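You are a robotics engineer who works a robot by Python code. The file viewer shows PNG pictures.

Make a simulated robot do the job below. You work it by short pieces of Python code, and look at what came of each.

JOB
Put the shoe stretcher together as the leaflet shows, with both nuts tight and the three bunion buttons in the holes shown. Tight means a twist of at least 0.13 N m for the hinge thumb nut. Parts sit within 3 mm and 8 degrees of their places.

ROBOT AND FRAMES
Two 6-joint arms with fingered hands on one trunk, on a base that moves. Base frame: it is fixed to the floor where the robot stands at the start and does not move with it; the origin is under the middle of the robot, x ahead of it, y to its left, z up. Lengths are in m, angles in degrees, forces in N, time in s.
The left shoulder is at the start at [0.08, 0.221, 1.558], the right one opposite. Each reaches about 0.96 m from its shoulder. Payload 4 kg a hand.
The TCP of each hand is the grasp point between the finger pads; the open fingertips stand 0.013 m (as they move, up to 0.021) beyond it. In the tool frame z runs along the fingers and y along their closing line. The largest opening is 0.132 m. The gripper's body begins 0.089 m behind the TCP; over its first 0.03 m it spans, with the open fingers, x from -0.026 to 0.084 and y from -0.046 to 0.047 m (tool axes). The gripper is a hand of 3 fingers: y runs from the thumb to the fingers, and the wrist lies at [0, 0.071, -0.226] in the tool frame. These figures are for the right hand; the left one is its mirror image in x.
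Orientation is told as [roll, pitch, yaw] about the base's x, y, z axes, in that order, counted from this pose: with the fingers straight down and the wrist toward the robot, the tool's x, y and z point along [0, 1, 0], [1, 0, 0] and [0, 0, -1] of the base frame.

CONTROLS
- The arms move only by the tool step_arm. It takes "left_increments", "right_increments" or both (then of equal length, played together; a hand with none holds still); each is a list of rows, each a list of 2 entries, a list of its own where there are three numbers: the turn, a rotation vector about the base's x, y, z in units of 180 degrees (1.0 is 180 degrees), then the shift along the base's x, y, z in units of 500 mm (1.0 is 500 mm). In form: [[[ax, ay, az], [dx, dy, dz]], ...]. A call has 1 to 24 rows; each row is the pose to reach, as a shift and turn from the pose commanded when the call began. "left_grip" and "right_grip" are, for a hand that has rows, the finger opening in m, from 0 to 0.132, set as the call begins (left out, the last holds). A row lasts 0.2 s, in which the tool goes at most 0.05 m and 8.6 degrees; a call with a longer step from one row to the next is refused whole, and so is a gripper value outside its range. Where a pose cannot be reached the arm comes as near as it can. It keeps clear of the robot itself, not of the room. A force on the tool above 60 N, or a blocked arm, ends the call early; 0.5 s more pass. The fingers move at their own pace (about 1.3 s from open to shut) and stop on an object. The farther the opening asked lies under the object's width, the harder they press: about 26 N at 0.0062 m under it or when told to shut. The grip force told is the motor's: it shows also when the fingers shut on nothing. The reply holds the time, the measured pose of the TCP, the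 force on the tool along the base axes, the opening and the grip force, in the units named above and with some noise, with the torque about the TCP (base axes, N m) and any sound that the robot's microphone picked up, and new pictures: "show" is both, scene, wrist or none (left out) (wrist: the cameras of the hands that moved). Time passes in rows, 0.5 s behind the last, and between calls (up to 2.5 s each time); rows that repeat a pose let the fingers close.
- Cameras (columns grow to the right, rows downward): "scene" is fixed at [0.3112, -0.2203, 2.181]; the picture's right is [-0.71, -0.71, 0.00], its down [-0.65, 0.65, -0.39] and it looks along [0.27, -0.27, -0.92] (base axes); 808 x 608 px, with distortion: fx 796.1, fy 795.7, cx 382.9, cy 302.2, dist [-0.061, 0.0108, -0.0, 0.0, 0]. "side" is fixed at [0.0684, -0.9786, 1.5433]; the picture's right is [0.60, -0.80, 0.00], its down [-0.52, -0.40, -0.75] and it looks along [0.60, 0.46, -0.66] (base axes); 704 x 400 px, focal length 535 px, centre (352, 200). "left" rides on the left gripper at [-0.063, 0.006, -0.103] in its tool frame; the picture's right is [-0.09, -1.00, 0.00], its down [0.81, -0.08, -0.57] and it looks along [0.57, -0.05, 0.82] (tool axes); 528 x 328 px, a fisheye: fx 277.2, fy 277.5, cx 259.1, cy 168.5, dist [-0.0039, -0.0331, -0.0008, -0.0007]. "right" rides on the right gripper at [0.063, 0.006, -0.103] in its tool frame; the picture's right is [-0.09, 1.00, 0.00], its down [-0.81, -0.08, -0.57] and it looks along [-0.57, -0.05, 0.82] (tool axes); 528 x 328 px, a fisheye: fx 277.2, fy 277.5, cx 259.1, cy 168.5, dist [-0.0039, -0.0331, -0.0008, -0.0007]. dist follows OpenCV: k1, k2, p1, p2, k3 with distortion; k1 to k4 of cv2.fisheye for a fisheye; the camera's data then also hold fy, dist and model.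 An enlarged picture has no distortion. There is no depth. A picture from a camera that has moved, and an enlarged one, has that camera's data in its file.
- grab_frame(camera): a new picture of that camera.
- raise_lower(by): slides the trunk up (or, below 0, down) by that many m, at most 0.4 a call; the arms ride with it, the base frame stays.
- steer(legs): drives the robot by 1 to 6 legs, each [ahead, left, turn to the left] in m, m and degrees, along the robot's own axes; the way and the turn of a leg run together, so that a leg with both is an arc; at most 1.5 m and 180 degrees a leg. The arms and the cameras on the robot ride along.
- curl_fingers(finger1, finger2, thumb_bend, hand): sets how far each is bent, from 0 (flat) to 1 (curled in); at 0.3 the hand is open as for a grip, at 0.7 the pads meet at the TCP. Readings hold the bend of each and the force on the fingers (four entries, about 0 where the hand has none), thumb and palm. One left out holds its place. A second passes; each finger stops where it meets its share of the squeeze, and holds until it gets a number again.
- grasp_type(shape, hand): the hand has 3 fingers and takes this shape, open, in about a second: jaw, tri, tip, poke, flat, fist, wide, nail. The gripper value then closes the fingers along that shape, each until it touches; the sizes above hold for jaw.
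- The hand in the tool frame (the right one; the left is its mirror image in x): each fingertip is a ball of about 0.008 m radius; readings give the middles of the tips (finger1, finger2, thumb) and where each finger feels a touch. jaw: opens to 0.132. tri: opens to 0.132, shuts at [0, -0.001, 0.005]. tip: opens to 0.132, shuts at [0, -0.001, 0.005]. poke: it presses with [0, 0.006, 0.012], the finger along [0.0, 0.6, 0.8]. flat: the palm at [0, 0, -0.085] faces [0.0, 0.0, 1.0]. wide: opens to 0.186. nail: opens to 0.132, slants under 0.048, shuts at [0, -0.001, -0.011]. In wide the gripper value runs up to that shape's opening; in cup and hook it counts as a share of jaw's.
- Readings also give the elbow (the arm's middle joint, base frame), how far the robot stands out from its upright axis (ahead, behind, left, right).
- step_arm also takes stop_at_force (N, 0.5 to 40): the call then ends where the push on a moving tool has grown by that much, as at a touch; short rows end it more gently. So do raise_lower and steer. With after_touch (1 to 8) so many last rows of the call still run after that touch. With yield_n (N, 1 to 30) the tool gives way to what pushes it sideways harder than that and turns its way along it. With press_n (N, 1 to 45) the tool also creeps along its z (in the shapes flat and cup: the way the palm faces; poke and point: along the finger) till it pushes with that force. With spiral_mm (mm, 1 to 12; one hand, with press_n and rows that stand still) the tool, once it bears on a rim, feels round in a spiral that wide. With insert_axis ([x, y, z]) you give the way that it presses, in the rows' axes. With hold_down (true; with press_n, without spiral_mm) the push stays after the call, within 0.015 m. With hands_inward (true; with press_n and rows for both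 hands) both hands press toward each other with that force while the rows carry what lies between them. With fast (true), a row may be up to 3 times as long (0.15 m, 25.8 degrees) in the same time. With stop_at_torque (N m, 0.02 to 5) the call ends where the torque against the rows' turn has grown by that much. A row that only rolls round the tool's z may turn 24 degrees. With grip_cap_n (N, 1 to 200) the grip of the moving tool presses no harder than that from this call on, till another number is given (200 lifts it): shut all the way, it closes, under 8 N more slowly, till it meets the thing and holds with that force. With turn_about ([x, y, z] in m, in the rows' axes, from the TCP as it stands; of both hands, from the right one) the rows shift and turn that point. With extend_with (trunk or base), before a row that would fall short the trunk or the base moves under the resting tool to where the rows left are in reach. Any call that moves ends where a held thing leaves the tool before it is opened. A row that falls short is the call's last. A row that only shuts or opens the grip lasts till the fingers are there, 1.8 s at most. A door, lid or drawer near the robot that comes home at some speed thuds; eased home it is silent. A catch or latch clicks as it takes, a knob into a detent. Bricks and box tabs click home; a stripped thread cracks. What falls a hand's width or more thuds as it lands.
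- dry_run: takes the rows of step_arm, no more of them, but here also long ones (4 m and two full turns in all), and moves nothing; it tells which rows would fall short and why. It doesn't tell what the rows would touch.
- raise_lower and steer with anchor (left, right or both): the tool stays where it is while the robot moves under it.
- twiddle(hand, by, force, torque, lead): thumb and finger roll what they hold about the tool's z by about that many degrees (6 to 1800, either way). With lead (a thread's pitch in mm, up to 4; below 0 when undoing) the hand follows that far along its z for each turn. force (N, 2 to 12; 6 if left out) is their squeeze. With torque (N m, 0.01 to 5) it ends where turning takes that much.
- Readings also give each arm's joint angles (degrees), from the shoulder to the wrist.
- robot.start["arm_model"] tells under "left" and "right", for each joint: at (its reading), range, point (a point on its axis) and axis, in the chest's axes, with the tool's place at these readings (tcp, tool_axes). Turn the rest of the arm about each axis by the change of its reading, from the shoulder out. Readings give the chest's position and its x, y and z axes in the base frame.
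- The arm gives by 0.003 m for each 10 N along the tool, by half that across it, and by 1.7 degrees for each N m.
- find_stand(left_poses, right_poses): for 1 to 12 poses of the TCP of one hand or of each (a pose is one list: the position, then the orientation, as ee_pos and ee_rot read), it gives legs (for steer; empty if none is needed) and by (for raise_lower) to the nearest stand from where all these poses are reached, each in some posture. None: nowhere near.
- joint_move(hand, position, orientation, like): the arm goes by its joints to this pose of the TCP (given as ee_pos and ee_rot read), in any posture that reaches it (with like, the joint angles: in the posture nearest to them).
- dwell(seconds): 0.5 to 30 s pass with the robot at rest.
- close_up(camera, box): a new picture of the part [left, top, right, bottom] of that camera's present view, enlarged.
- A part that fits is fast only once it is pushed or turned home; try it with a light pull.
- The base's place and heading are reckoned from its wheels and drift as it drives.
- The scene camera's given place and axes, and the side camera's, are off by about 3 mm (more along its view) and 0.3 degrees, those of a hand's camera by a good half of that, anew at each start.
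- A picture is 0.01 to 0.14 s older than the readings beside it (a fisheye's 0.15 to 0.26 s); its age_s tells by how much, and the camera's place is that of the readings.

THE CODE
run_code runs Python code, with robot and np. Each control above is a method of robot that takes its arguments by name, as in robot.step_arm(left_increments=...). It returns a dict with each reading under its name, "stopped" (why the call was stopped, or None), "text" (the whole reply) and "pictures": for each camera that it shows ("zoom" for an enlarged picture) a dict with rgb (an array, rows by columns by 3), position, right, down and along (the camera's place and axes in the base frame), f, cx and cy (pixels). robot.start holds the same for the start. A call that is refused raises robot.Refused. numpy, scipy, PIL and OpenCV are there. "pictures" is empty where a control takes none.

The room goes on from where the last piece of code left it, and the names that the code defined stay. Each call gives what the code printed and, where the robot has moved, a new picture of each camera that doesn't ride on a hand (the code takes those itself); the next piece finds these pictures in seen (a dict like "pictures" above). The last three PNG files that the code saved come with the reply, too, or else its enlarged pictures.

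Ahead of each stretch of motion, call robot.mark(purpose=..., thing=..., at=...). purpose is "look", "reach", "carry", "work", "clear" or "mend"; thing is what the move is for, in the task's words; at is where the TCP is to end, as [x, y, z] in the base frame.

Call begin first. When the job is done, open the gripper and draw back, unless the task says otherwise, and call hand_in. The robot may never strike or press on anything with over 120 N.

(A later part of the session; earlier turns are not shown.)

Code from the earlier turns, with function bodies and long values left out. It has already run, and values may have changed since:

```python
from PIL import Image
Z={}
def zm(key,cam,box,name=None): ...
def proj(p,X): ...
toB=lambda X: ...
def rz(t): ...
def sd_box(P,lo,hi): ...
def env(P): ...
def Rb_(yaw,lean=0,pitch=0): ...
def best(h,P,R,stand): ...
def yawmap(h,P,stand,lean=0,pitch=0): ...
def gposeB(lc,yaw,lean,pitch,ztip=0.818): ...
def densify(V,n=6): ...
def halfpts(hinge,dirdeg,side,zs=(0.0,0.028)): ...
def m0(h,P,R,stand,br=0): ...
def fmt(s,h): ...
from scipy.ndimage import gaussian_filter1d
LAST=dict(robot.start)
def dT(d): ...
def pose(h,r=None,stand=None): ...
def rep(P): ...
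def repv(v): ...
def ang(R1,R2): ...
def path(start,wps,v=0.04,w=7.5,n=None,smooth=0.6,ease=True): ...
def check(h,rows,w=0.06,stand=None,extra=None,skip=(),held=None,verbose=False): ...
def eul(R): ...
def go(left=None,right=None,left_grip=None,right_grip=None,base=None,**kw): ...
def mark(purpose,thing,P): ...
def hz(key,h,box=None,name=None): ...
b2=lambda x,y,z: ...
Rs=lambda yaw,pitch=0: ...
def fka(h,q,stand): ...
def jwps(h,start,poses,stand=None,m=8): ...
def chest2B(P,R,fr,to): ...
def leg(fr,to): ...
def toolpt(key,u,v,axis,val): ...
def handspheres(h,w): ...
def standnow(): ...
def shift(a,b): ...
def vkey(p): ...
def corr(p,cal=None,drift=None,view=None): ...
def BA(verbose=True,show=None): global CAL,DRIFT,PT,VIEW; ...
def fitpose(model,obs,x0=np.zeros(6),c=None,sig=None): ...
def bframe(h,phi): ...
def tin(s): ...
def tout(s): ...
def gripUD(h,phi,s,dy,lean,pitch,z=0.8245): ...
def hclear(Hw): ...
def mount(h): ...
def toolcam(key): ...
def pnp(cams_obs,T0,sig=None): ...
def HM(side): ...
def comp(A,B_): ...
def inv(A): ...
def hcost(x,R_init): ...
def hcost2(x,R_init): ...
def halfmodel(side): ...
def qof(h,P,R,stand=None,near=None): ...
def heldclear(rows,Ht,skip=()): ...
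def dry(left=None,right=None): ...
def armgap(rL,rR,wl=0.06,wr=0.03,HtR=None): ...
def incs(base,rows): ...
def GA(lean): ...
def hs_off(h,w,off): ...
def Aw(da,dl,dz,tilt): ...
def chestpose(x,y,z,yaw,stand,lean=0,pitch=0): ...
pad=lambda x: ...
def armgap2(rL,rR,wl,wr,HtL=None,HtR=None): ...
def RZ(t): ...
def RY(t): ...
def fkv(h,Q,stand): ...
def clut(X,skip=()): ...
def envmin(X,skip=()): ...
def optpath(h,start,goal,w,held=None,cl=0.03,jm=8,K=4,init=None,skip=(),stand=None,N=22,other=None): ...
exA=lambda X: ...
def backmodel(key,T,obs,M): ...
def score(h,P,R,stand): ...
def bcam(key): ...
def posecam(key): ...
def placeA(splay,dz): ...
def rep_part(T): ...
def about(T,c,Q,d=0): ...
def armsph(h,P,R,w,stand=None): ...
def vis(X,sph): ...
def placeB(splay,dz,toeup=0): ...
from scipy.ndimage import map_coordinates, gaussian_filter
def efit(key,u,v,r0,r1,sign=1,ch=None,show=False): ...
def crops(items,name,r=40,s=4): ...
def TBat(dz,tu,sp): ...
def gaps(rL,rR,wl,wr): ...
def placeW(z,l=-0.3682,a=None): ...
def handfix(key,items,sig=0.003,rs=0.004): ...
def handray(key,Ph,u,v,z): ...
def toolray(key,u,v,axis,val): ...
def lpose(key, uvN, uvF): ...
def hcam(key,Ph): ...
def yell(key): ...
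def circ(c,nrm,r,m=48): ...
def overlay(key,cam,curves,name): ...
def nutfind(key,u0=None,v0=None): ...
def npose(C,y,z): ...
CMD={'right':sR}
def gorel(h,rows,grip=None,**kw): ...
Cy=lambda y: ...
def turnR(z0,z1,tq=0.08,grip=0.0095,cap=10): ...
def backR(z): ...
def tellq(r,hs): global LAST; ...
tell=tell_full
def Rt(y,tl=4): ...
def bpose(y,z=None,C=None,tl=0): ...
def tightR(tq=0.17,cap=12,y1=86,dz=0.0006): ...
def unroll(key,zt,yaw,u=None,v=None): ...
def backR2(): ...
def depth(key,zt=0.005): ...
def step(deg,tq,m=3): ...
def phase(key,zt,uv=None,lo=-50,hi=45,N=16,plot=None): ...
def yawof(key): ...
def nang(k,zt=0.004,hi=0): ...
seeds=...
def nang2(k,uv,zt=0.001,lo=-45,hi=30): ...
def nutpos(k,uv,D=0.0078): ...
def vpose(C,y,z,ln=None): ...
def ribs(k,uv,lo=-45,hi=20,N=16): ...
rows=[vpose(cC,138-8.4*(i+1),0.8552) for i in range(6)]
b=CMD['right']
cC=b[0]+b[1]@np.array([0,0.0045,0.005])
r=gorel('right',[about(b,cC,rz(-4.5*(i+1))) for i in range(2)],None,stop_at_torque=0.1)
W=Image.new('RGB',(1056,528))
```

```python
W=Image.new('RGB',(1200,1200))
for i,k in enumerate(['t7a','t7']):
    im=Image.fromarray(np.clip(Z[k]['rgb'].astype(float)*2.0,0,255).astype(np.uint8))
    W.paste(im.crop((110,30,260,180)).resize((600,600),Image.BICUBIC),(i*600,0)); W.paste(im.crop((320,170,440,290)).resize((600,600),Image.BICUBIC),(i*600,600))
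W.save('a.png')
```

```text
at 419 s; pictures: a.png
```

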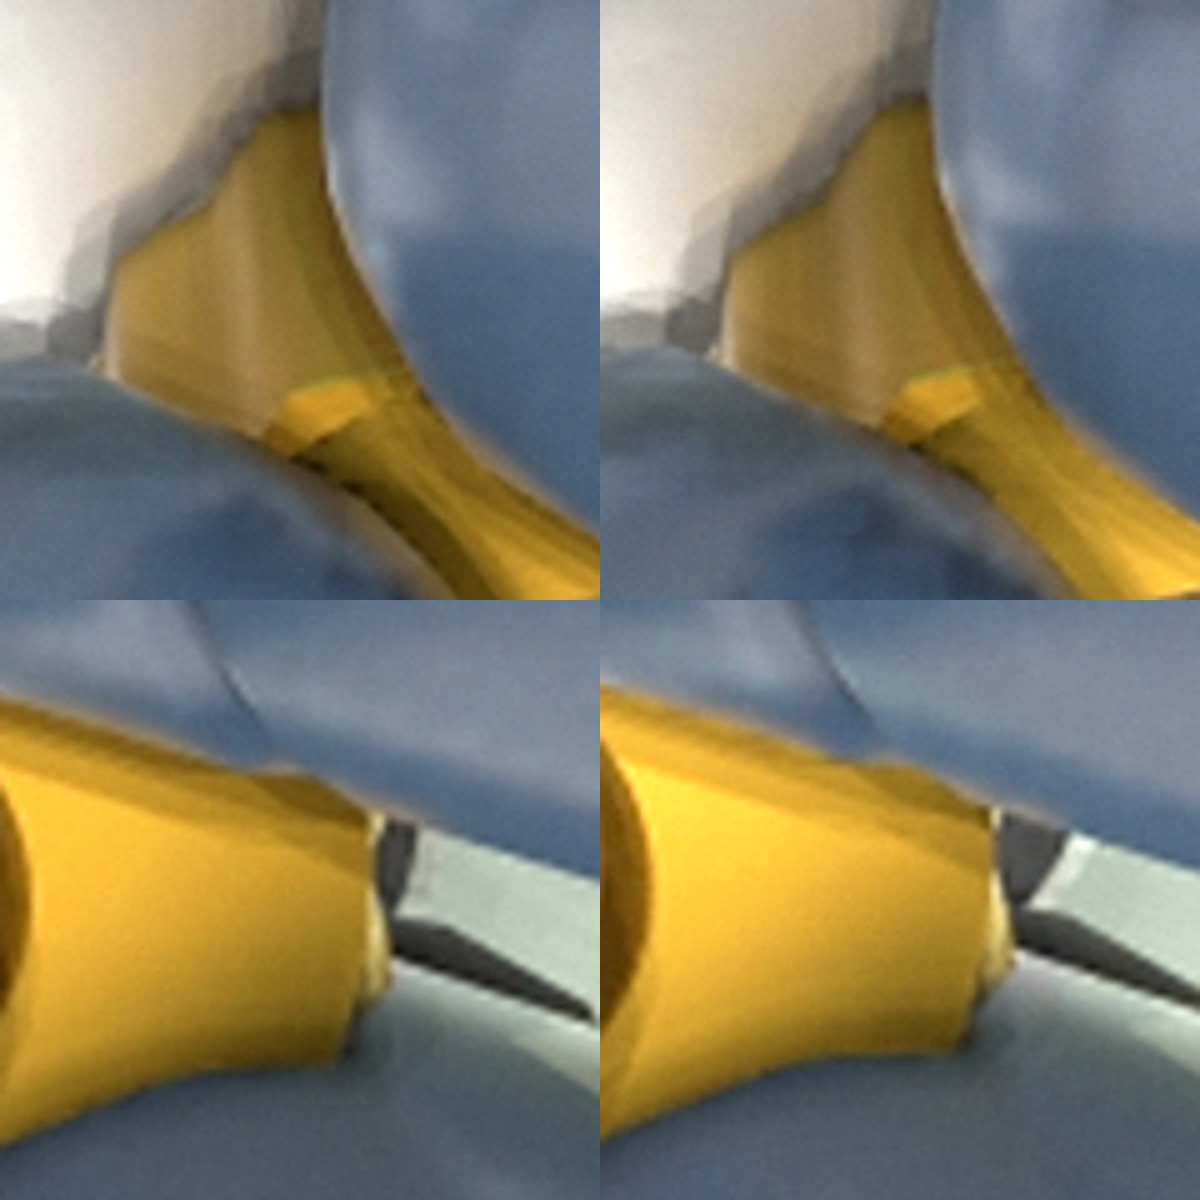

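```python
ks=[k for k in Z if 'r' in Z[k] and Z[k].get('cam')=='right' and Z[k]['r']['time']>170 and Z[k]['rgb'].shape==(528,528,3)]
ks.sort(key=lambda k:Z[k]['r']['time'])
for k in ks:
    try:
        d=depth(k); r=Z[k]['r']; print(k,r['time'],eul(pose('right',r,2)[1]),'w',r['right_gripper_width'],'Mz',toB(r['right_moment']).round(2)[2],d)
    except Exception as e: print(k,Z[k]['r']['time'],'--')
```

```text
r52d 233.4 yaw 121.7 lean 0.1 pitch -2.3 w 0.0122 Mz -0.05 (np.float64(1.99), (37.3, 45.1), (75.1, 89.0))
r53d 235.0 yaw -166.1 lean 0.2 pitch 0.0 w 0.0203 Mz -0.01 (np.float64(1.87), (39.0, 45.7), (77.9, 90.1))
r54d 237.3 yaw 106.9 lean 0.1 pitch -0.1 w 0.0126 Mz 0.04 (np.float64(2.12), (39.0, 45.6), (77.3, 90.3))
r55d 265.0 yaw 107.1 lean -0.1 pitch 0.1 w 0.009 Mz -0.02 (np.float64(3.36), (38.4, 45.6), (76.6, 89.4))
r56d 266.5 yaw 113.6 lean -0.3 pitch 0.3 w 0.0187 Mz 0.02 (np.float64(3.32), (38.5, 45.5), (77.0, 89.4))
r57d 268.6 yaw -167.8 lean 0.0 pitch -0.2 w 0.0193 Mz 0.0 (np.float64(3.34), (38.1, 45.4), (76.5, 89.0))
r58d 274.8 --
r59d 279.8 --
r60d 279.8 --
r61d 289.6 --
r62d 294.2 yaw 114.2 lean 0.1 pitch -0.1 w 0.0514 Mz -0.01 (np.float64(3.32), (37.7, 45.8), (75.6, 90.1))
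r63 294.2 yaw 114.2 lean 0.1 pitch -0.1 w 0.0514 Mz -0.01 (np.float64(3.28), (52.5, 64.0), (105.4, 125.7))
r64d 303.1 yaw 114.2 lean 0.2 pitch -0.1 w 0.0797 Mz 0.03 (np.float64(3.25), (37.4, 45.3), (75.0, 88.8))
r65d 306.7 yaw 138.0 lean -2.8 pitch 2.9 w 0.0803 Mz 0.0 (np.float64(3.31), (36.5, 44.5), (73.6, 87.5))
r66d 310.8 yaw 137.9 lean -2.8 pitch 2.8 w 0.0675 Mz -0.04 (np.float64(3.31), (36.4, 44.5), (73.2, 87.3))
r67d 315.8 yaw 150.0 lean -0.0 pitch -0.0 w 0.0754 Mz -0.03 (np.float64(3.22), (36.2, 43.8), (72.5, 86.0))
r68d 317.9 --
r70d 327.8 yaw 150.0 lean -0.1 pitch -0.1 w 0.0734 Mz 0.0 (np.float64(3.19), (29.9, 36.1), (60.0, 70.9))
r71d 335.0 yaw 112.1 lean 0.2 pitch -0.1 w 0.0734 Mz -0.03 (np.float64(3.4), (37.1, 45.1), (74.4, 88.9))
r72d 339.0 yaw 112.3 lean -0.0 pitch -0.1 w 0.0599 Mz -0.01 (np.float64(3.37), (37.0, 45.0), (74.2, 88.2))
r72e 339.0 yaw 112.3 lean -0.0 pitch -0.1 w 0.0599 Mz -0.01 (np.float64(3.38), (51.4, 62.6), (103.0, 123.9))
r73e 343.3 yaw 102.8 lean -0.2 pitch -0.2 w 0.0597 Mz 0.01 (np.float64(3.31), (50.8, 61.3), (101.5, 121.3))
r74d 346.5 --
r75d 354.4 yaw 138.2 lean -0.2 pitch -0.0 w 0.021 Mz 0.0 (np.float64(3.26), (38.4, 45.7), (77.3, 89.3))
r76d 358.4 yaw 86.1 lean -0.3 pitch -0.1 w 0.0099 Mz 0.08 (np.float64(3.41), (39.1, 45.7), (77.6, 89.9))
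r76e 358.4 yaw 86.1 lean -0.3 pitch -0.1 w 0.0099 Mz 0.08 (np.float64(3.39), (54.4, 63.9), (108.9, 125.6))
r77d 365.5 yaw 137.9 lean -0.0 pitch 0.1 w 0.0194 Mz -0.01 (np.float64(3.28), (38.3, 45.4), (76.9, 89.0))
r78d 368.6 yaw 85.9 lean -0.2 pitch -0.2 w 0.0106 Mz 0.05 (np.float64(3.46), (38.8, 45.5), (77.1, 89.7))
rb 373.8 yaw 138.1 lean -0.1 pitch 0.1 w 0.0198 Mz 0.0 (np.float64(3.4), (38.1, 45.5), (76.5, 89.2))
r79d 373.8 yaw 138.1 lean -0.1 pitch 0.1 w 0.0198 Mz 0.0 (np.float64(3.4), (38.1, 45.5), (76.5, 89.2))
q0 375.5 --
q1 377.0 --
q2 382.8 --
r80d 384.7 yaw 108.1 lean -0.3 pitch -0.0 w 0.0579 Mz -0.02 (np.float64(3.44), (38.2, 45.6), (76.2, 89.9))
r81d 387.5 yaw 112.1 lean 0.2 pitch 0.1 w 0.0733 Mz 0.0 (np.float64(3.48), (37.7, 45.9), (75.8, 90.3))
q3 389.2 --
t0 392.6 yaw 112.1 lean -0.1 pitch -0.4 w 0.0599 Mz 0.01 (np.float64(3.42), (38.2, 46.0), (76.1, 90.1))
t0n 392.6 yaw 112.1 lean -0.1 pitch -0.4 w 0.0599 Mz 0.01 (np.float64(3.42), (53.6, 64.0), (106.3, 126.2))
t1 400.1 --
t1n 400.1 --
t2 403.8 yaw 138.3 lean 0.5 pitch 0.0 w 0.021 Mz 0.0 (np.float64(3.27), (52.3, 62.2), (104.3, 122.3))
t3 404.6 yaw 137.8 lean -2.7 pitch -0.0 w 0.0172 Mz 0.03 (np.float64(3.53), (52.5, 64.0), (105.5, 125.6))
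t4 404.6 yaw 137.8 lean -2.7 pitch -0.0 w 0.0172 Mz 0.03 (np.float64(3.49), (52.5, 63.3), (105.1, 124.8))
t5 410.6 --
t6 414.3 --
t7a 414.3 --
t7 418.2 --
at 419 s; pictures: none, as the robot has not moved
```

```python
def vpose(C,y,z,ln=-3,ny=0.0042):
    Rr=Rb_(y,ln); return np.r_[(C-Rr@np.array([0,ny,0.005]))[:2],z],Rr
b=CMD['right']; cC=b[0]+b[1]@np.array([0,0.0047,0.005]); print(cC)
mark('work','hinge thumb nut',vpose(cC,138,0.8552)[0])
r=gorel('right',[b,b]+[vpose(cC,y,0.8556) for y in (95,115,132,138,138)],0.019,fast=True); print(LAST['right_fingertips'],r.get('right_touch'))
hz('t8','right',[240,125,300,185],'a.png')
def seed(k):
    im=Z[k]['rgb'].astype(float); s=Z[k]['f']/1970; g=gaussian_filter(im.min(2),6*s); y=gaussian_filter(im[...,0]+im[...,1]-2*im[...,2],2)>40
    yy,xx=np.mgrid[:528,:528]; ring=sum(np.roll(y,(int(75*s*np.sin(t))+int(25*s),int(85*s*np.cos(t))),(0,1)).astype(float) for t in np.linspace(0,6.28,12,endpoint=False))
    v,u=np.unravel_index((g*(ring/12)**2).argmax(),g.shape); return u,v-25*s
print(seed('t8'),seed('t2'),seed('t4')); ribs('t8',seed('t8'),hi=10)
try: print(depth('t8'))
except Exception as e: print(e)
```

```text
[ 0.817  -0.3196  0.8505]
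right t=421.5 [ 0.817  -0.3203  0.8555] yaw 138.2 lean -2.8 pitch 0.1 F [-1.   1.4  4.9] M [ 0.12  0.12 -0.09] w 0.0172 g 0.0 ff [0.0, 0.1, 0.0, 0.1, 0.0, 0.0] q [-19.0, -7.6, 0.0, 93.9, -38.0, -80.4, -92.8]
  > right joints allow a turn about the tool's z of: [60.0, -60.0]
[[0.0119, 0.0176, 0.005], [-0.0118, 0.0178, 0.0063], [0.0001, -0.0183, 0.0049]] None
(np.int64(245), np.float64(210.00380710659897)) (np.int64(234), np.float64(260.00380710659897)) (np.int64(264), np.float64(213.00380710659897))
t8 [-0.2  3.5  3.8] rib 9.7 amp 0.39 res 0.27
(np.float64(3.52), (52.5, 63.2), (105.6, 124.6))
at 422 s; pictures: scene, side, a.png
```

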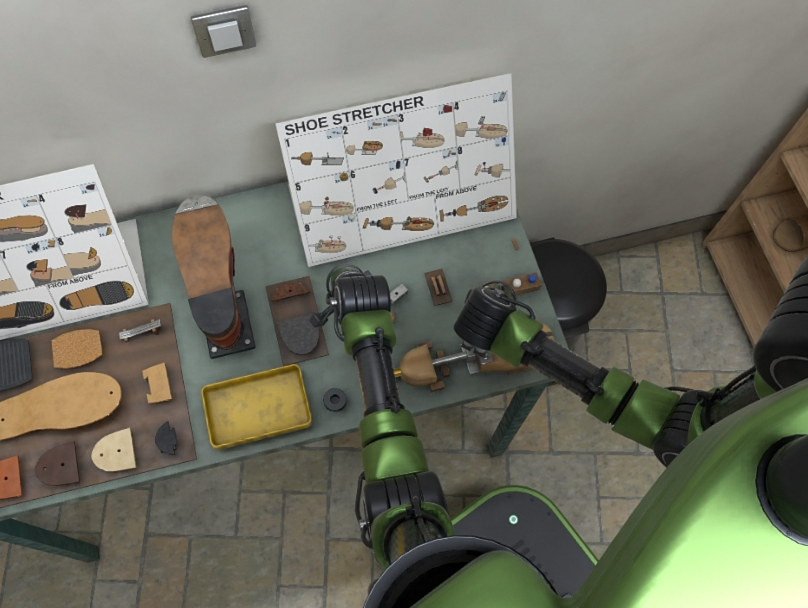

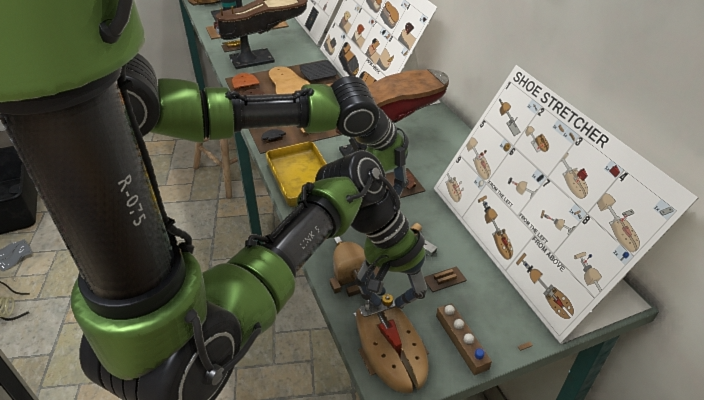

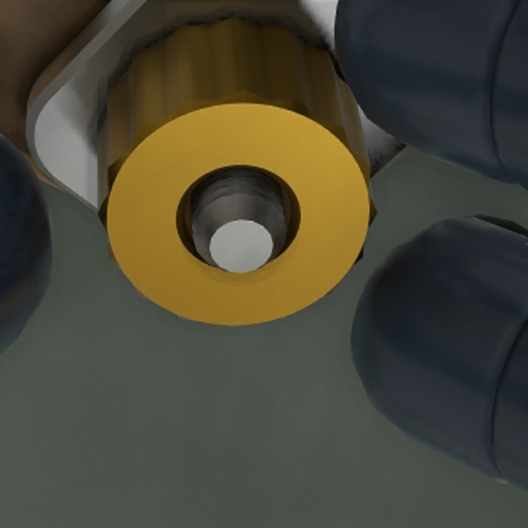

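```python
cC=cC+CMD['right'][1]@np.array([0,-0.0004,0])
mark('work','hinge thumb nut',vpose(cC,80,0.856)[0])
r=gorel('right',[vpose(cC,138,0.8563)]*2,0.005,grip_cap_n=26); print(LAST['right_fingertips'],r.get('right_touch'))
hz('t9','right',[240,125,300,185])
r=gorel('right',[vpose(cC,138-8.3*(i+1),0.856) for i in range(7)],None,stop_at_torque=0.17); print(LAST['right_fingertips'],r.get('right_touch'))
hz('t10','right',[240,125,300,185])
def pair(*ks,gain=1.6):
    W=Image.new('RGB',(528*len(ks),528))
    for i,k in enumerate(ks): W.paste(Image.fromarray(np.clip(Z[k]['rgb'].astype(float)*gain,0,255).astype(np.uint8)).resize((528,528)),(i*528,0))
    W.save('a.png')
pair('t9','t10')
```

```text
right t=423.6 [ 0.8184 -0.3211  0.8556] yaw 138.1 lean -2.6 pitch 0.1 F [ 0.2 -0.9  2.8] M [-0.02  0.03  0.02] w 0.0058 g 5.7 ff [3.7, 2.6, 0.0, 0.1, 4.4, 0.0] q [-18.9, -7.6, 0.0, 93.7, -38.1, -80.3, -92.9]
  > right joints allow a turn about the tool's z of: [60.0, -60.0]
[[0.0117, 0.0098, 0.0055], [-0.0126, 0.0093, 0.0053], [0.0002, -0.009, 0.004]] [[0.0072, 0.0079, 0.0115], [-0.0078, 0.0066, 0.0127], [0.0004, -0.0043, 0.003]]
right t=425.9 [ 0.8135 -0.3239  0.855 ] yaw 80.1 lean -3.2 pitch 0.1 F [1.1 0.4 1.3] M [ 0.05 -0.01 -0.07] w 0.0039 g 0.9 ff [0.0, 0.0, 0.0, 0.1, 0.1, 0.1] q [-15.3, 1.5, 0.0, 84.4, -26.3, -112.2, -48.5]
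  > right joints allow a turn about the tool's z of: [0.0, -120.0]
[[0.0123, 0.0103, 0.0053], [-0.0119, 0.011, 0.0047], [-0.0005, -0.0112, 0.0045]] None
at 426 s; pictures: scene, side, a.png
```

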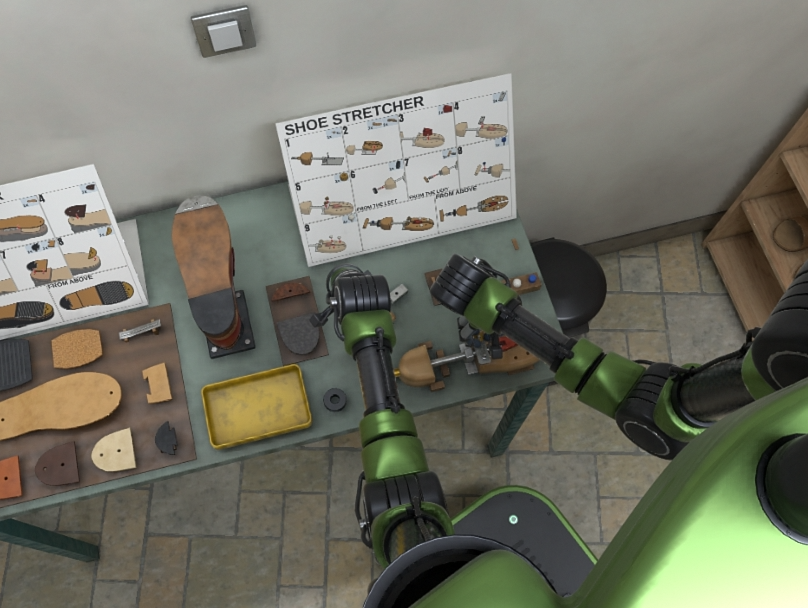

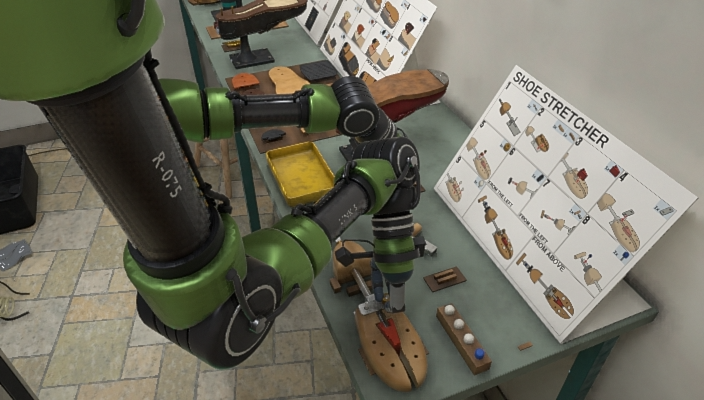

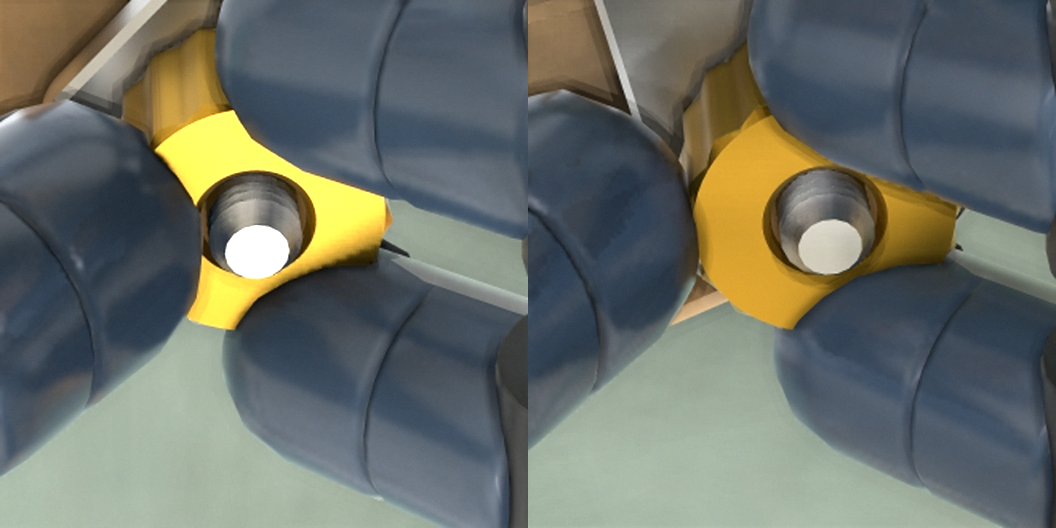

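```python
c10=nutpos('t10',(297,222),0.0080); print(c10*1000); ribs('t9',(258,224),lo=-45,hi=-15); ribs('t10',(297,222),lo=-50,hi=-15)
b=CMD['right']; cC=b[0]+b[1]@np.array([c10[0],c10[1],0.005]); print(cC)
mark('work','hinge thumb nut',vpose(cC,140,0.8562,ny=0.0095)[0])
r=gorel('right',[b,vpose(cC,80,0.8565,ny=0.005)]+[vpose(cC,y,0.8568,ny=0.005) for y in (88,96.5,105,113.5,122,130.5,137,140)],0.021); print(LAST['right_fingertips'],r.get('right_touch'))
hz('t11','right',[240,125,300,185],'a.png'); ribs('t11',seed('t11'),hi=5); print(depth('t11'))
```

```text
[-0.6334  7.2201  3.6516]
t9 [-0.3  4.5  3.3] rib 17.5 amp 0.24 res 0.02
t10 [-0.6  7.2  3.7] rib 13.6 amp 0.32 res 0.02
[ 0.8185 -0.317   0.8514]
right t=429.7 [ 0.8201 -0.3206  0.8563] yaw 140.2 lean -2.8 pitch 0.2 F [-0.4 -1.1  1.4] M [0.05 0.03 0.  ] w 0.0209 g 0.0 ff [0.0, 0.0, 0.0, 0.1, 0.0, 0.0] q [-18.8, -7.5, 0.0, 93.7, -37.8, -78.9, -94.8]
  > right joints allow a turn about the tool's z of: [60.0, -60.0]
[[0.0121, 0.0198, 0.005], [-0.0117, 0.0184, 0.005], [0.0004, -0.0192, 0.0034]] None
t11 [0.8 6.5 3.6] rib 4.1 amp 0.38 res 0.13
(np.float64(3.54), (53.1, 63.6), (106.2, 125.4))
at 430 s; pictures: scene, side, a.png
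```

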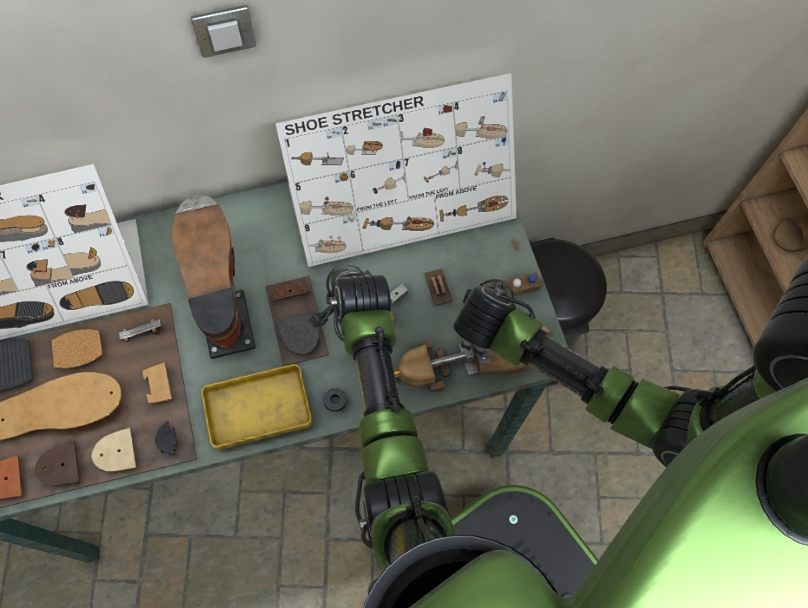

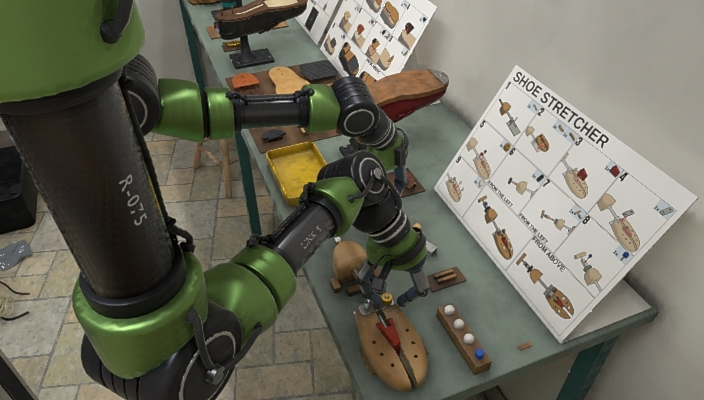

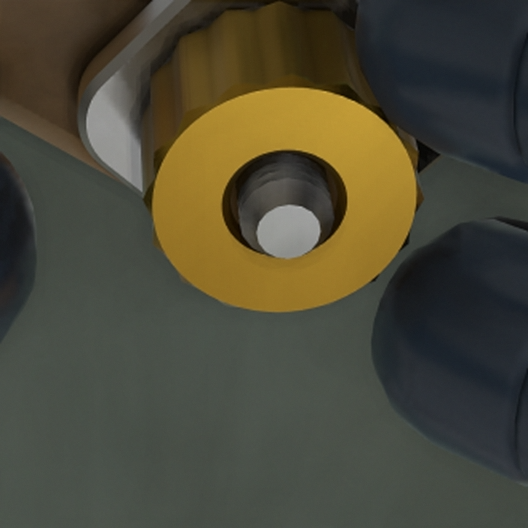

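```python
b=CMD['right']; cC=b[0]+b[1]@np.array([0.0006,0.0065,0.005])
r=gorel('right',[vpose(cC,140,0.8568,ny=0.009)]*2,0.002,grip_cap_n=12); print(LAST['right_fingertips'],r.get('right_touch'))
hz('t12','right',[245,118,305,178])
r=gorel('right',[vpose(cC,y,0.8568,ny=0.009) for y in (135,130,124)],None,stop_at_torque=0.17); print(LAST['right_fingertips'],r.get('right_touch'))
hz('t13','right',[245,118,305,178]); pair('t12','t13')
```

```text
right t=432.9 [ 0.8206 -0.3232  0.8545] yaw 140.3 lean -2.7 pitch 0.4 F [-0.4 -2.6  3.4] M [-0.1   0.02  0.06] w 0.0019 g 7.1 ff [1.6, 0.9, 0.0, 0.0, 0.1, 0.0] q [-18.4, -7.4, 0.0, 93.6, -37.8, -78.9, -95.3]
  > right joints allow a turn about the tool's z of: [60.0, -60.0]
[[0.0122, 0.0122, 0.006], [-0.0113, 0.0131, 0.006], [0.0, -0.0092, 0.0052]] [[0.0093, 0.011, 0.0071], [-0.0081, 0.0112, 0.006], None]
right t=434.3 [ 0.8199 -0.3238  0.857 ] yaw 124.5 lean -3.4 pitch 0.3 F [ 0.8 -2.3  4.2] M [ 0.38 -0.07  0.04] w 0.0003 g 11.9 ff [131.4, 107.3, 0.0, 0.1, 7.5, 0.0] q [-18.1, -5.2, 0.0, 91.8, -37.0, -88.6, -83.3]
  > right joints allow a turn about the tool's z of: [50.0, -70.0]
[[0.012, 0.0077, 0.0051], [-0.0124, 0.0072, 0.0047], [0.0004, -0.0011, -0.0001]] [[0.0079, 0.0101, 0.0086], [-0.0078, 0.0111, 0.0103], [-0.0001, -0.0003, 0.0065]]
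at 435 s; pictures: scene, side, a.png
```

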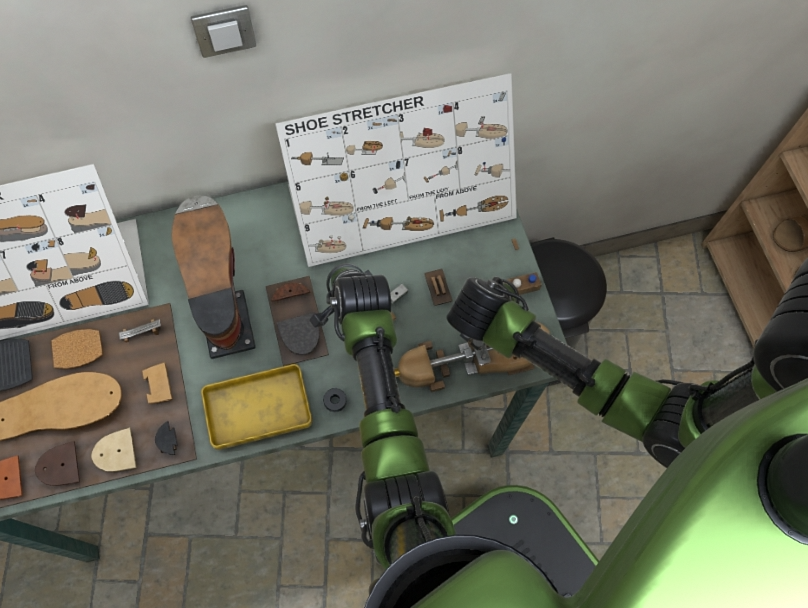

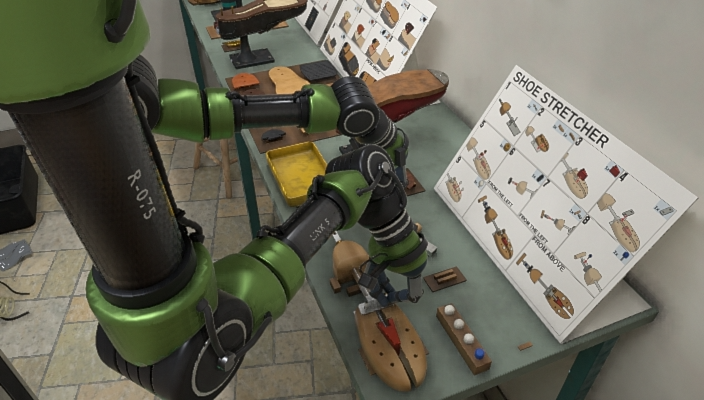

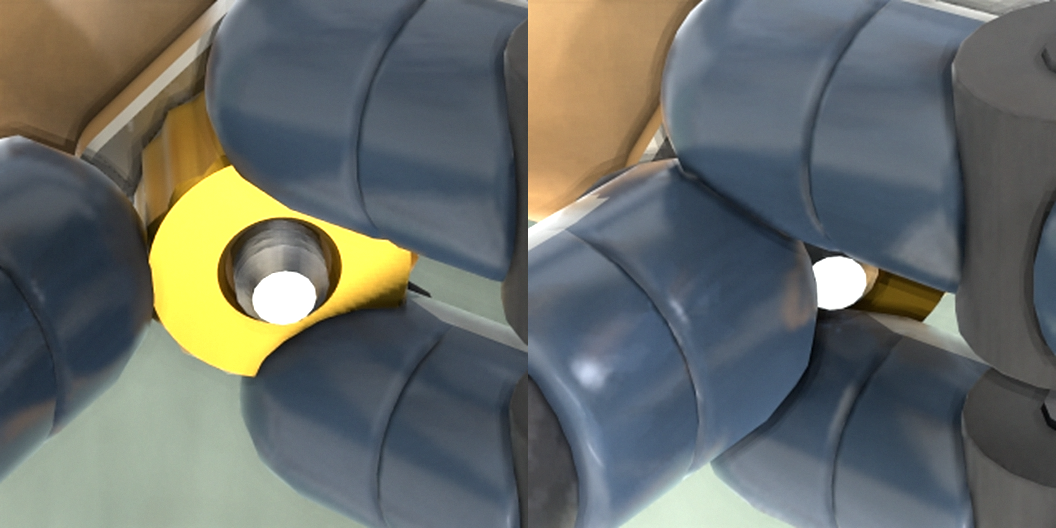

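```python
b=CMD['right']; cC=b[0]+b[1]@np.array([0,0.009,0.005])
r=gorel('right',[about(b,cC,rz(-6*(i+1))) for i in range(7)],None,stop_at_torque=0.16); print(LAST['right_fingertips'],r.get('right_touch')); print(r['text'][-400:])
hz('t14','right',[245,118,305,178]); pair('t13','t14'); zm('t14d','side',[350,270,430,335],'c.png')
```

```text
right t=438.3 [ 0.8127 -0.3257  0.8565] yaw 82.5 lean -3.0 pitch -2.1 F [ 0.4 -3.5  4. ] M [ 0.29 -0.29  0.13] w 0.0004 g 11.7 ff [122.3, 96.5, 0.0, 0.1, 8.2, 0.0] q [-16.5, 0.0, 0.0, 86.4, -28.2, -110.6, -48.9]
  > right joints allow a turn about the tool's z of: [10.0, -120.0]
[[0.012, 0.0077, 0.0051], [-0.0124, 0.0072, 0.0047], [0.0004, -0.0011, -0.0001]] [[0.0075, 0.0104, 0.0082], [-0.0082, 0.0115, 0.0102], [0.0002, -0.0001, 0.0076]]
.0, 0.0, 86.4, -28.2, -110.6, -48.9]
right_elbow: [0.2323, -0.6829, 1.1448]
right joints allow a turn about the tool's z of: [10.0, -120.0]
trunk travel left (down, up): [-0.774, 0.066]
robot x, y, heading: [0.1538, -0.4606, -9.9]
stands out: [0.63, 0.29, 0.315, 0.311]
chest position: [0.1557, -0.458, 1.5221]
chest axes: [[0.9858, -0.1678, -0.0018], [0.1678, 0.9858, 0.0007], [0.0017, -0.001, 1.0]]
at 439 s; pictures: scene, side, a.png, c.png
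```

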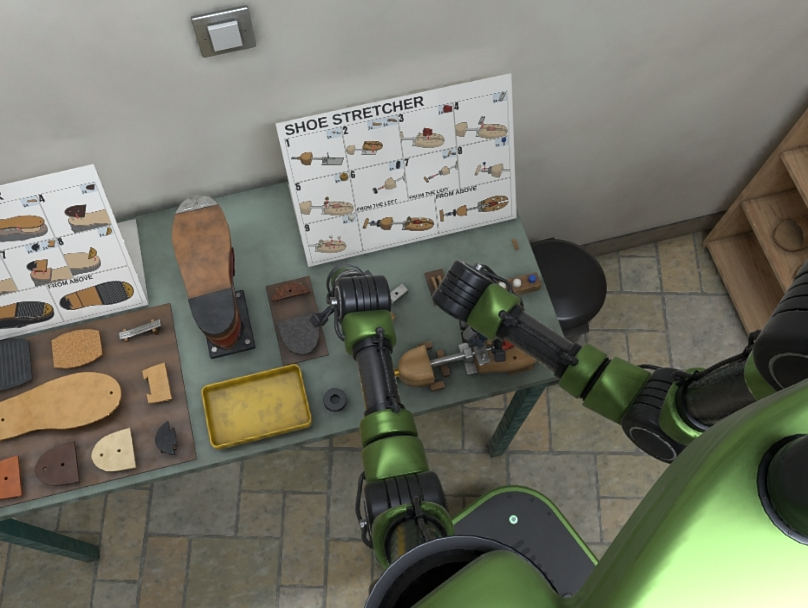

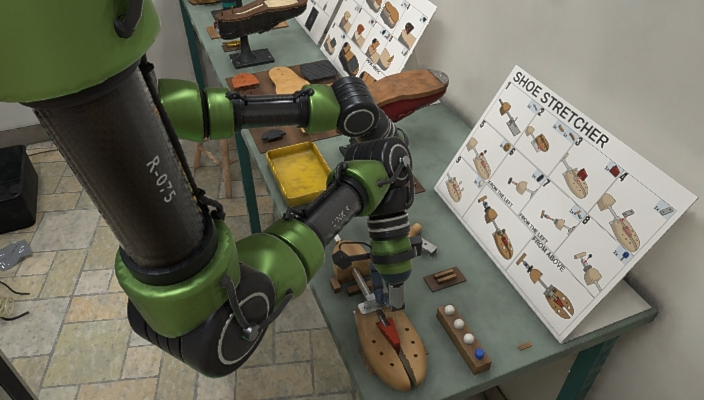

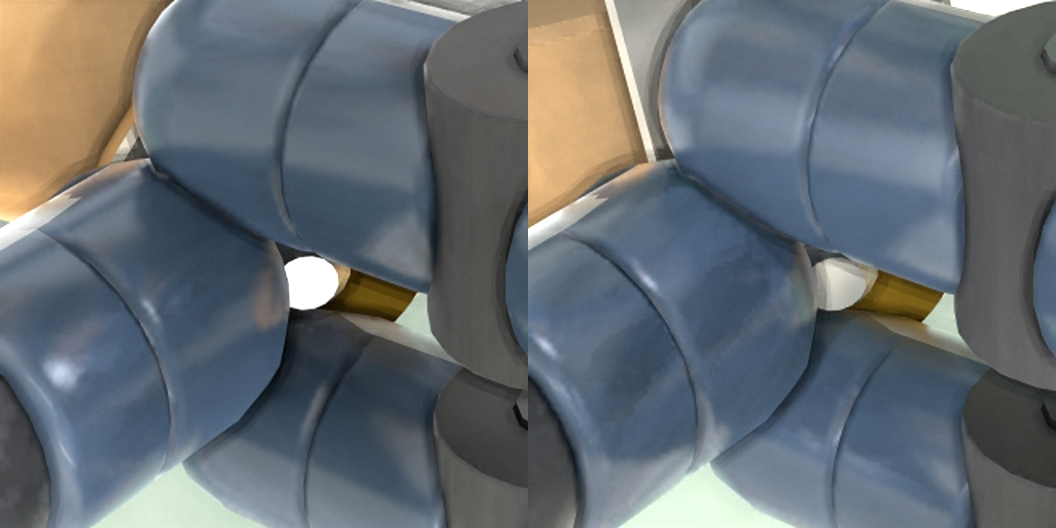

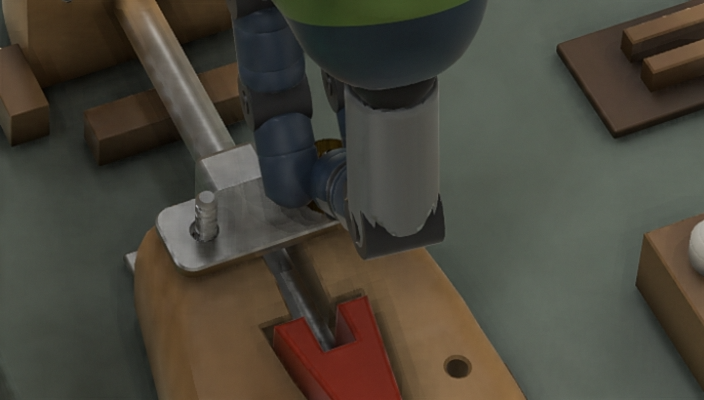

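```python
g=robot.grab_frame(camera='right'); print(list(g.keys())); print(g['text'][:600])
print(robot.dry_run(right_increments=incs(CMD['right'],[about(CMD['right'],cC,rz(-y)) for y in (4,7,10,14,20)]))['text'])
```

```text
['stopped', 'text', 'taken', 'pictures']
taken
right hand would fall short: row 5 (row 5: joint 5 at its end (1 is at the shoulder); short by 0.003 m and 8.0 degrees; the last pose is in reach with the trunk moved by 0.05 m; with extend_with the robot looks for a place from which the rows are in reach)
right fingertips at the last pose, as now bent (base frame): [[0.537, -0.677, 0.851], [0.549, -0.697, 0.852], [0.536, -0.691, 0.856]]
at 442 s; pictures: scene, side
```

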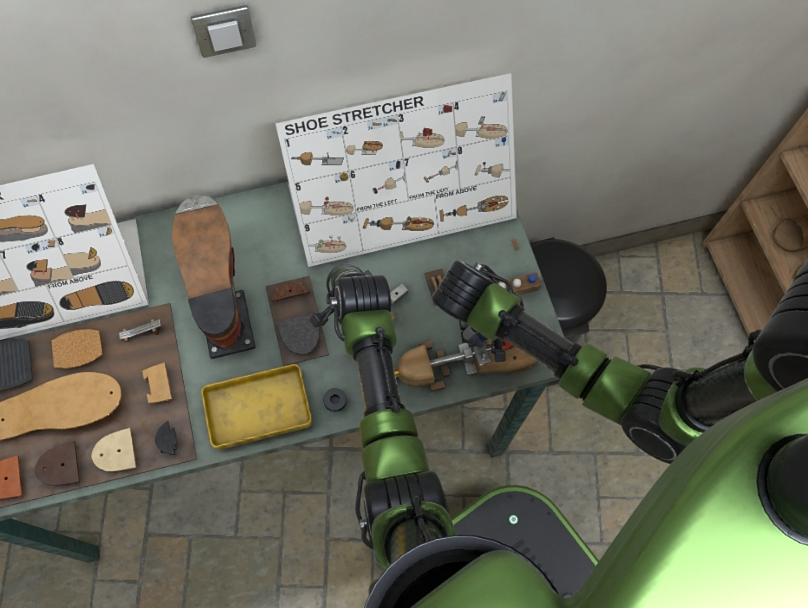

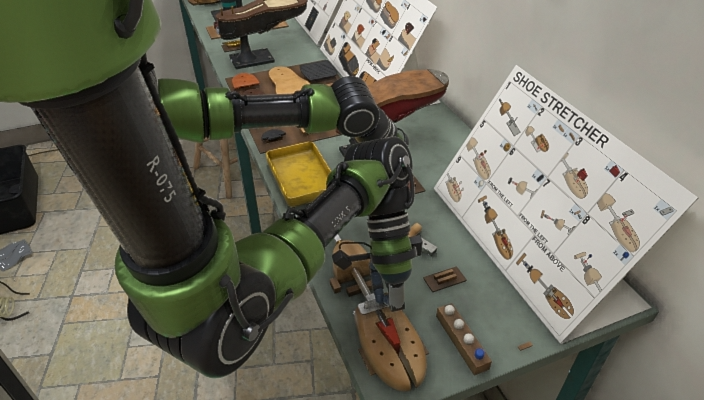

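```python
b=CMD['right']
r=gorel('right',[about(b,cC,rz(-4*(i+1))) for i in range(3)],None,stop_at_torque=0.1)
def ntq(r,h,c):
    P,R=pose(h,r); return float((toB(r[h+'_moment'])-np.cross(R@np.array(c),toB(r[h+'_force'])))[2])
T_=[ntq(r,'right',[0,0.009,0.005])]
for i in range(3):
    r=tellq(robot.dwell(seconds=0.5),['right']); T_.append(ntq(r,'right',[0,0.009,0.005]))
print(np.round(T_,3),np.mean(T_))
```

```text
right t=444.6 [ 0.8127 -0.324   0.8557] yaw 70.7 lean -2.4 pitch -3.1 F [-1.2 -1.7 10.6] M [ 0.33 -0.26  0.2 ] w 0.0006 g 11.9 ff [122.2, 88.4, 0.0, 0.1, 9.4, 0.1] q [-15.5, 1.1, 0.0, 85.0, -23.5, -114.9, -38.0]
  > right joints allow a turn about the tool's z of: [0.0, -130.0]
r t=445.2 [ 0.8127 -0.3239  0.8557] yaw 70.7 lean -2.5 pitch -2.9 F [-0.9 -2.5 10.2] Mz 0.14 w 0.0006 g 12.4 ff [121.0, 88.2, 0.0, 0.0, 9.5, 0.0] 
r t=445.9 [ 0.8127 -0.3239  0.8557] yaw 70.7 lean -2.5 pitch -2.9 F [-1.2 -1.9  9.9] Mz 0.17 w 0.0006 g 11.8 ff [120.9, 88.1, 0.0, 0.0, 9.5, 0.0] 
r t=446.5 [ 0.8127 -0.3239  0.8557] yaw 70.7 lean -2.5 pitch -2.9 F [-1.1 -1.3 10.5] Mz 0.2 w 0.0006 g 12.3 ff [120.5, 87.7, 0.1, 0.1, 9.6, 0.0] 
[0.195 0.141 0.165 0.195] 0.17407488925277043
at 447 s; pictures: scene, side
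```

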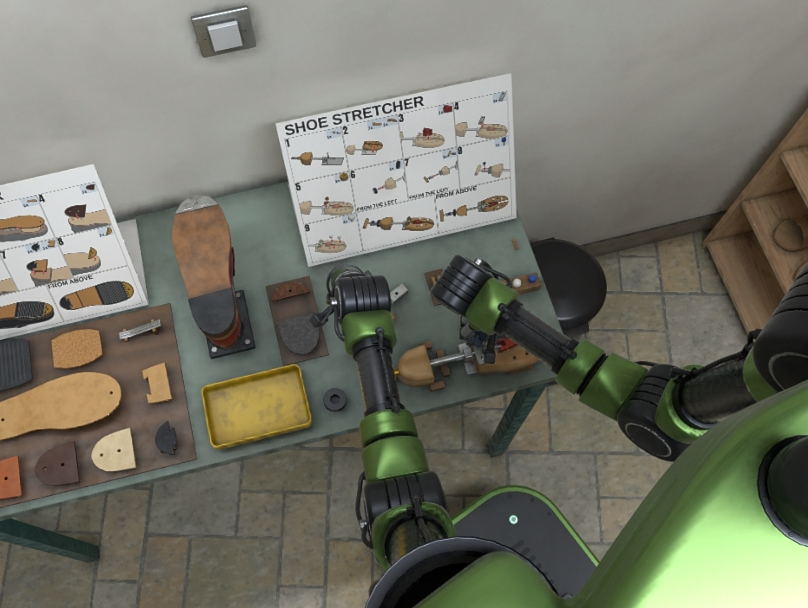

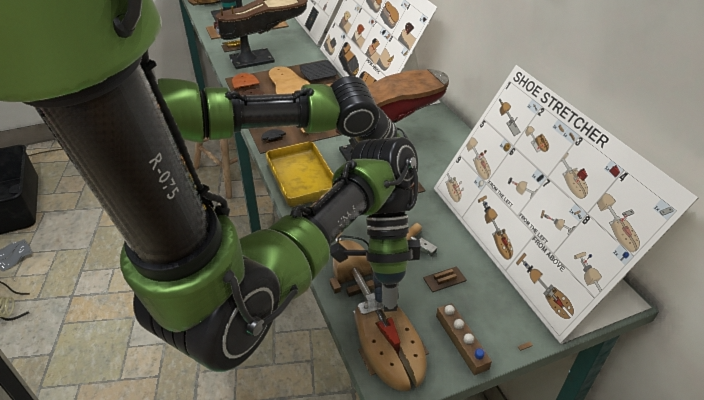

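```python
mark('clear','hinge thumb nut',CMD['right'][0])
print(LAST['right_bend'])
r=tell(robot.curl_fingers(hand='right',finger1=0.58,thumb_bend=0.6),['right']); print(r['right_fingertips'],r.get('right_touch'),r['right_bend'],ntq(r,'right',[0,0.009,0.005]))
hz('t15','right',[215,95,315,195],'a.png'); zm('t15d','side',[350,270,430,335],'c.png')
```

```text
[0.7, 0.7, 0.76]
right t=447.9 [ 0.8128 -0.3249  0.8566] yaw 70.5 lean -2.6 pitch -3.2 F [ 0.1 -5.1  8.4] M [ 0.35 -0.38  0.07] w 0.018 g 98.2 ff [111.4, 84.3, 0.0, 0.0, 0.4, 0.0] q [-15.3, 1.0, 0.0, 85.1, -23.3, -114.8, -37.9]
[[0.0122, 0.0086, 0.0035], [-0.0124, 0.0084, 0.0037], [0.0, -0.0221, 0.004]] [[0.0084, 0.0101, 0.0087], [-0.0079, 0.0129, 0.0087], [-0.0056, -0.0246, 0.0147]] [0.7, 0.7, 0.62] 0.0879802750750608
at 449 s; pictures: scene, side, a.png, c.png
```

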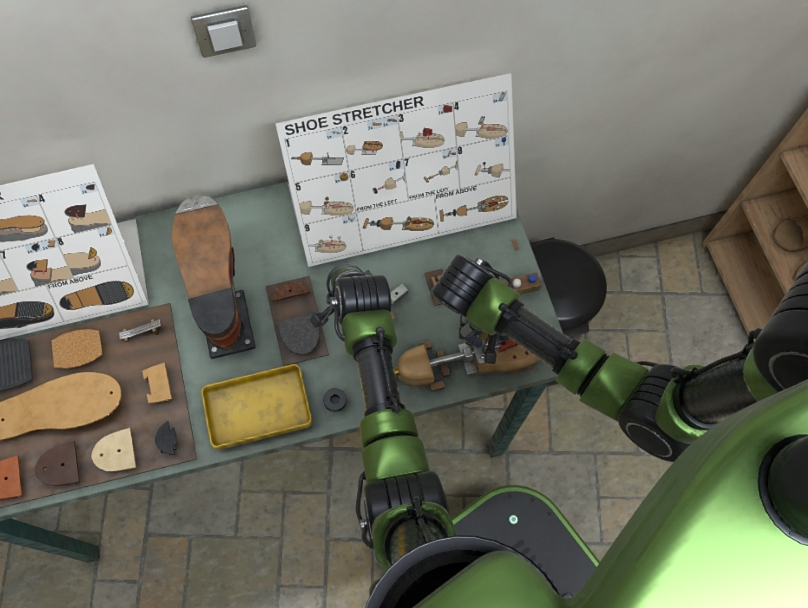

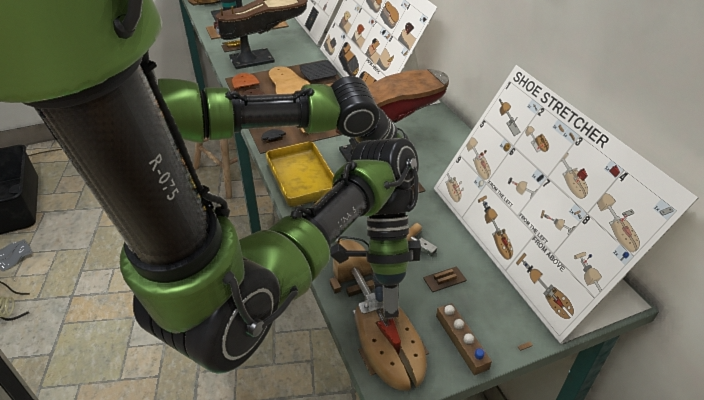

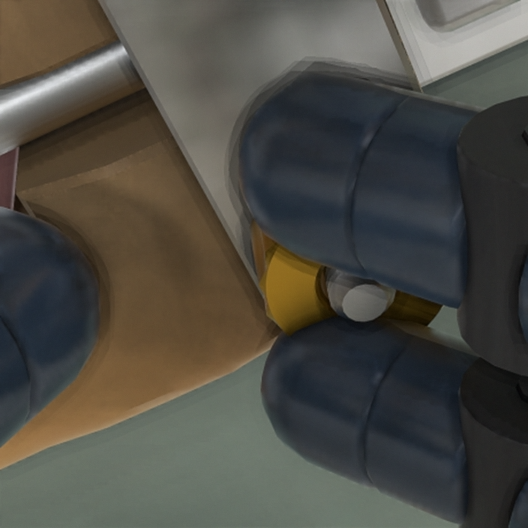

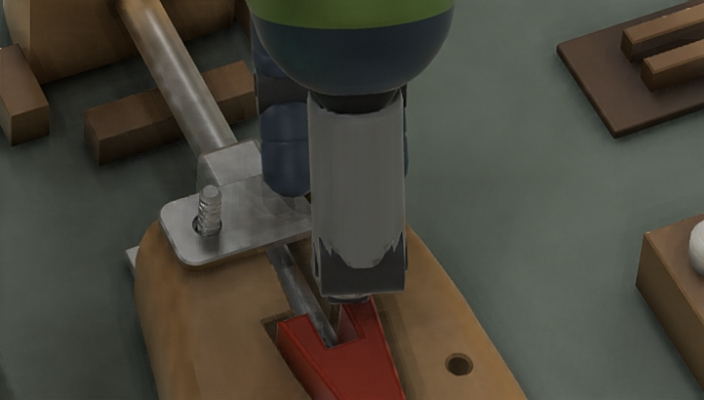

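```python
b=CMD['right']
r=gorel('right',[(b[0]+[0,-0.0005,0.0015],b[1])],None,grip_cap_n=200); print(r['right_fingertips'],r['right_bend'],ntq(r,'right',[0,0.009,0.005]))
r=tell(robot.curl_fingers(hand='right',finger1=0.42),['right']); print(r['right_fingertips'],r.get('right_touch'),r['right_bend'],ntq(r,'right',[0,0.009,0.005]))
hz('t16','right',[215,95,315,195],'a.png'); zm('t16d','side',[350,270,430,335],'c.png')
```

```text
right t=451.3 [ 0.8134 -0.3249  0.8547] yaw 70.5 lean -2.4 pitch -3.2 F [ 1.3 -3.   4.3] M [ 0.14 -0.34  0.11] w 0.0222 g 97.1 ff [103.9, 79.5, 0.0, 0.1, 11.2, 0.1] q [-15.3, 1.0, 0.0, 85.1, -23.5, -114.8, -38.0]
  > right joints allow a turn about the tool's z of: [0.0, -130.0]
[[0.0119, 0.0103, 0.0024], [-0.012, 0.0098, 0.0041], [0.0001, -0.0245, 0.0031]] [0.7, 0.69, 0.59] 0.13080469367630937
right t=452.6 [ 0.8118 -0.3273  0.8571] yaw 70.4 lean -1.7 pitch -2.6 F [-0.7 -4.1  8.2] M [-0.19 -0.13  0.04] w 0.0328 g 68.1 ff [69.6, 59.7, 0.0, 0.1, 6.6, 0.1] q [-15.3, 1.4, 0.0, 84.8, -23.8, -115.7, -38.2]
[[0.0121, 0.0126, 0.0037], [-0.0121, 0.0116, 0.0064], [-0.0005, -0.0334, 0.003]] [[0.0078, 0.0137, 0.01], [-0.0077, 0.0156, 0.01], [-0.0031, -0.0374, 0.013]] [0.68, 0.68, 0.54] 0.04734738006609783
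at 453 s; pictures: scene, side, a.png, c.png
```

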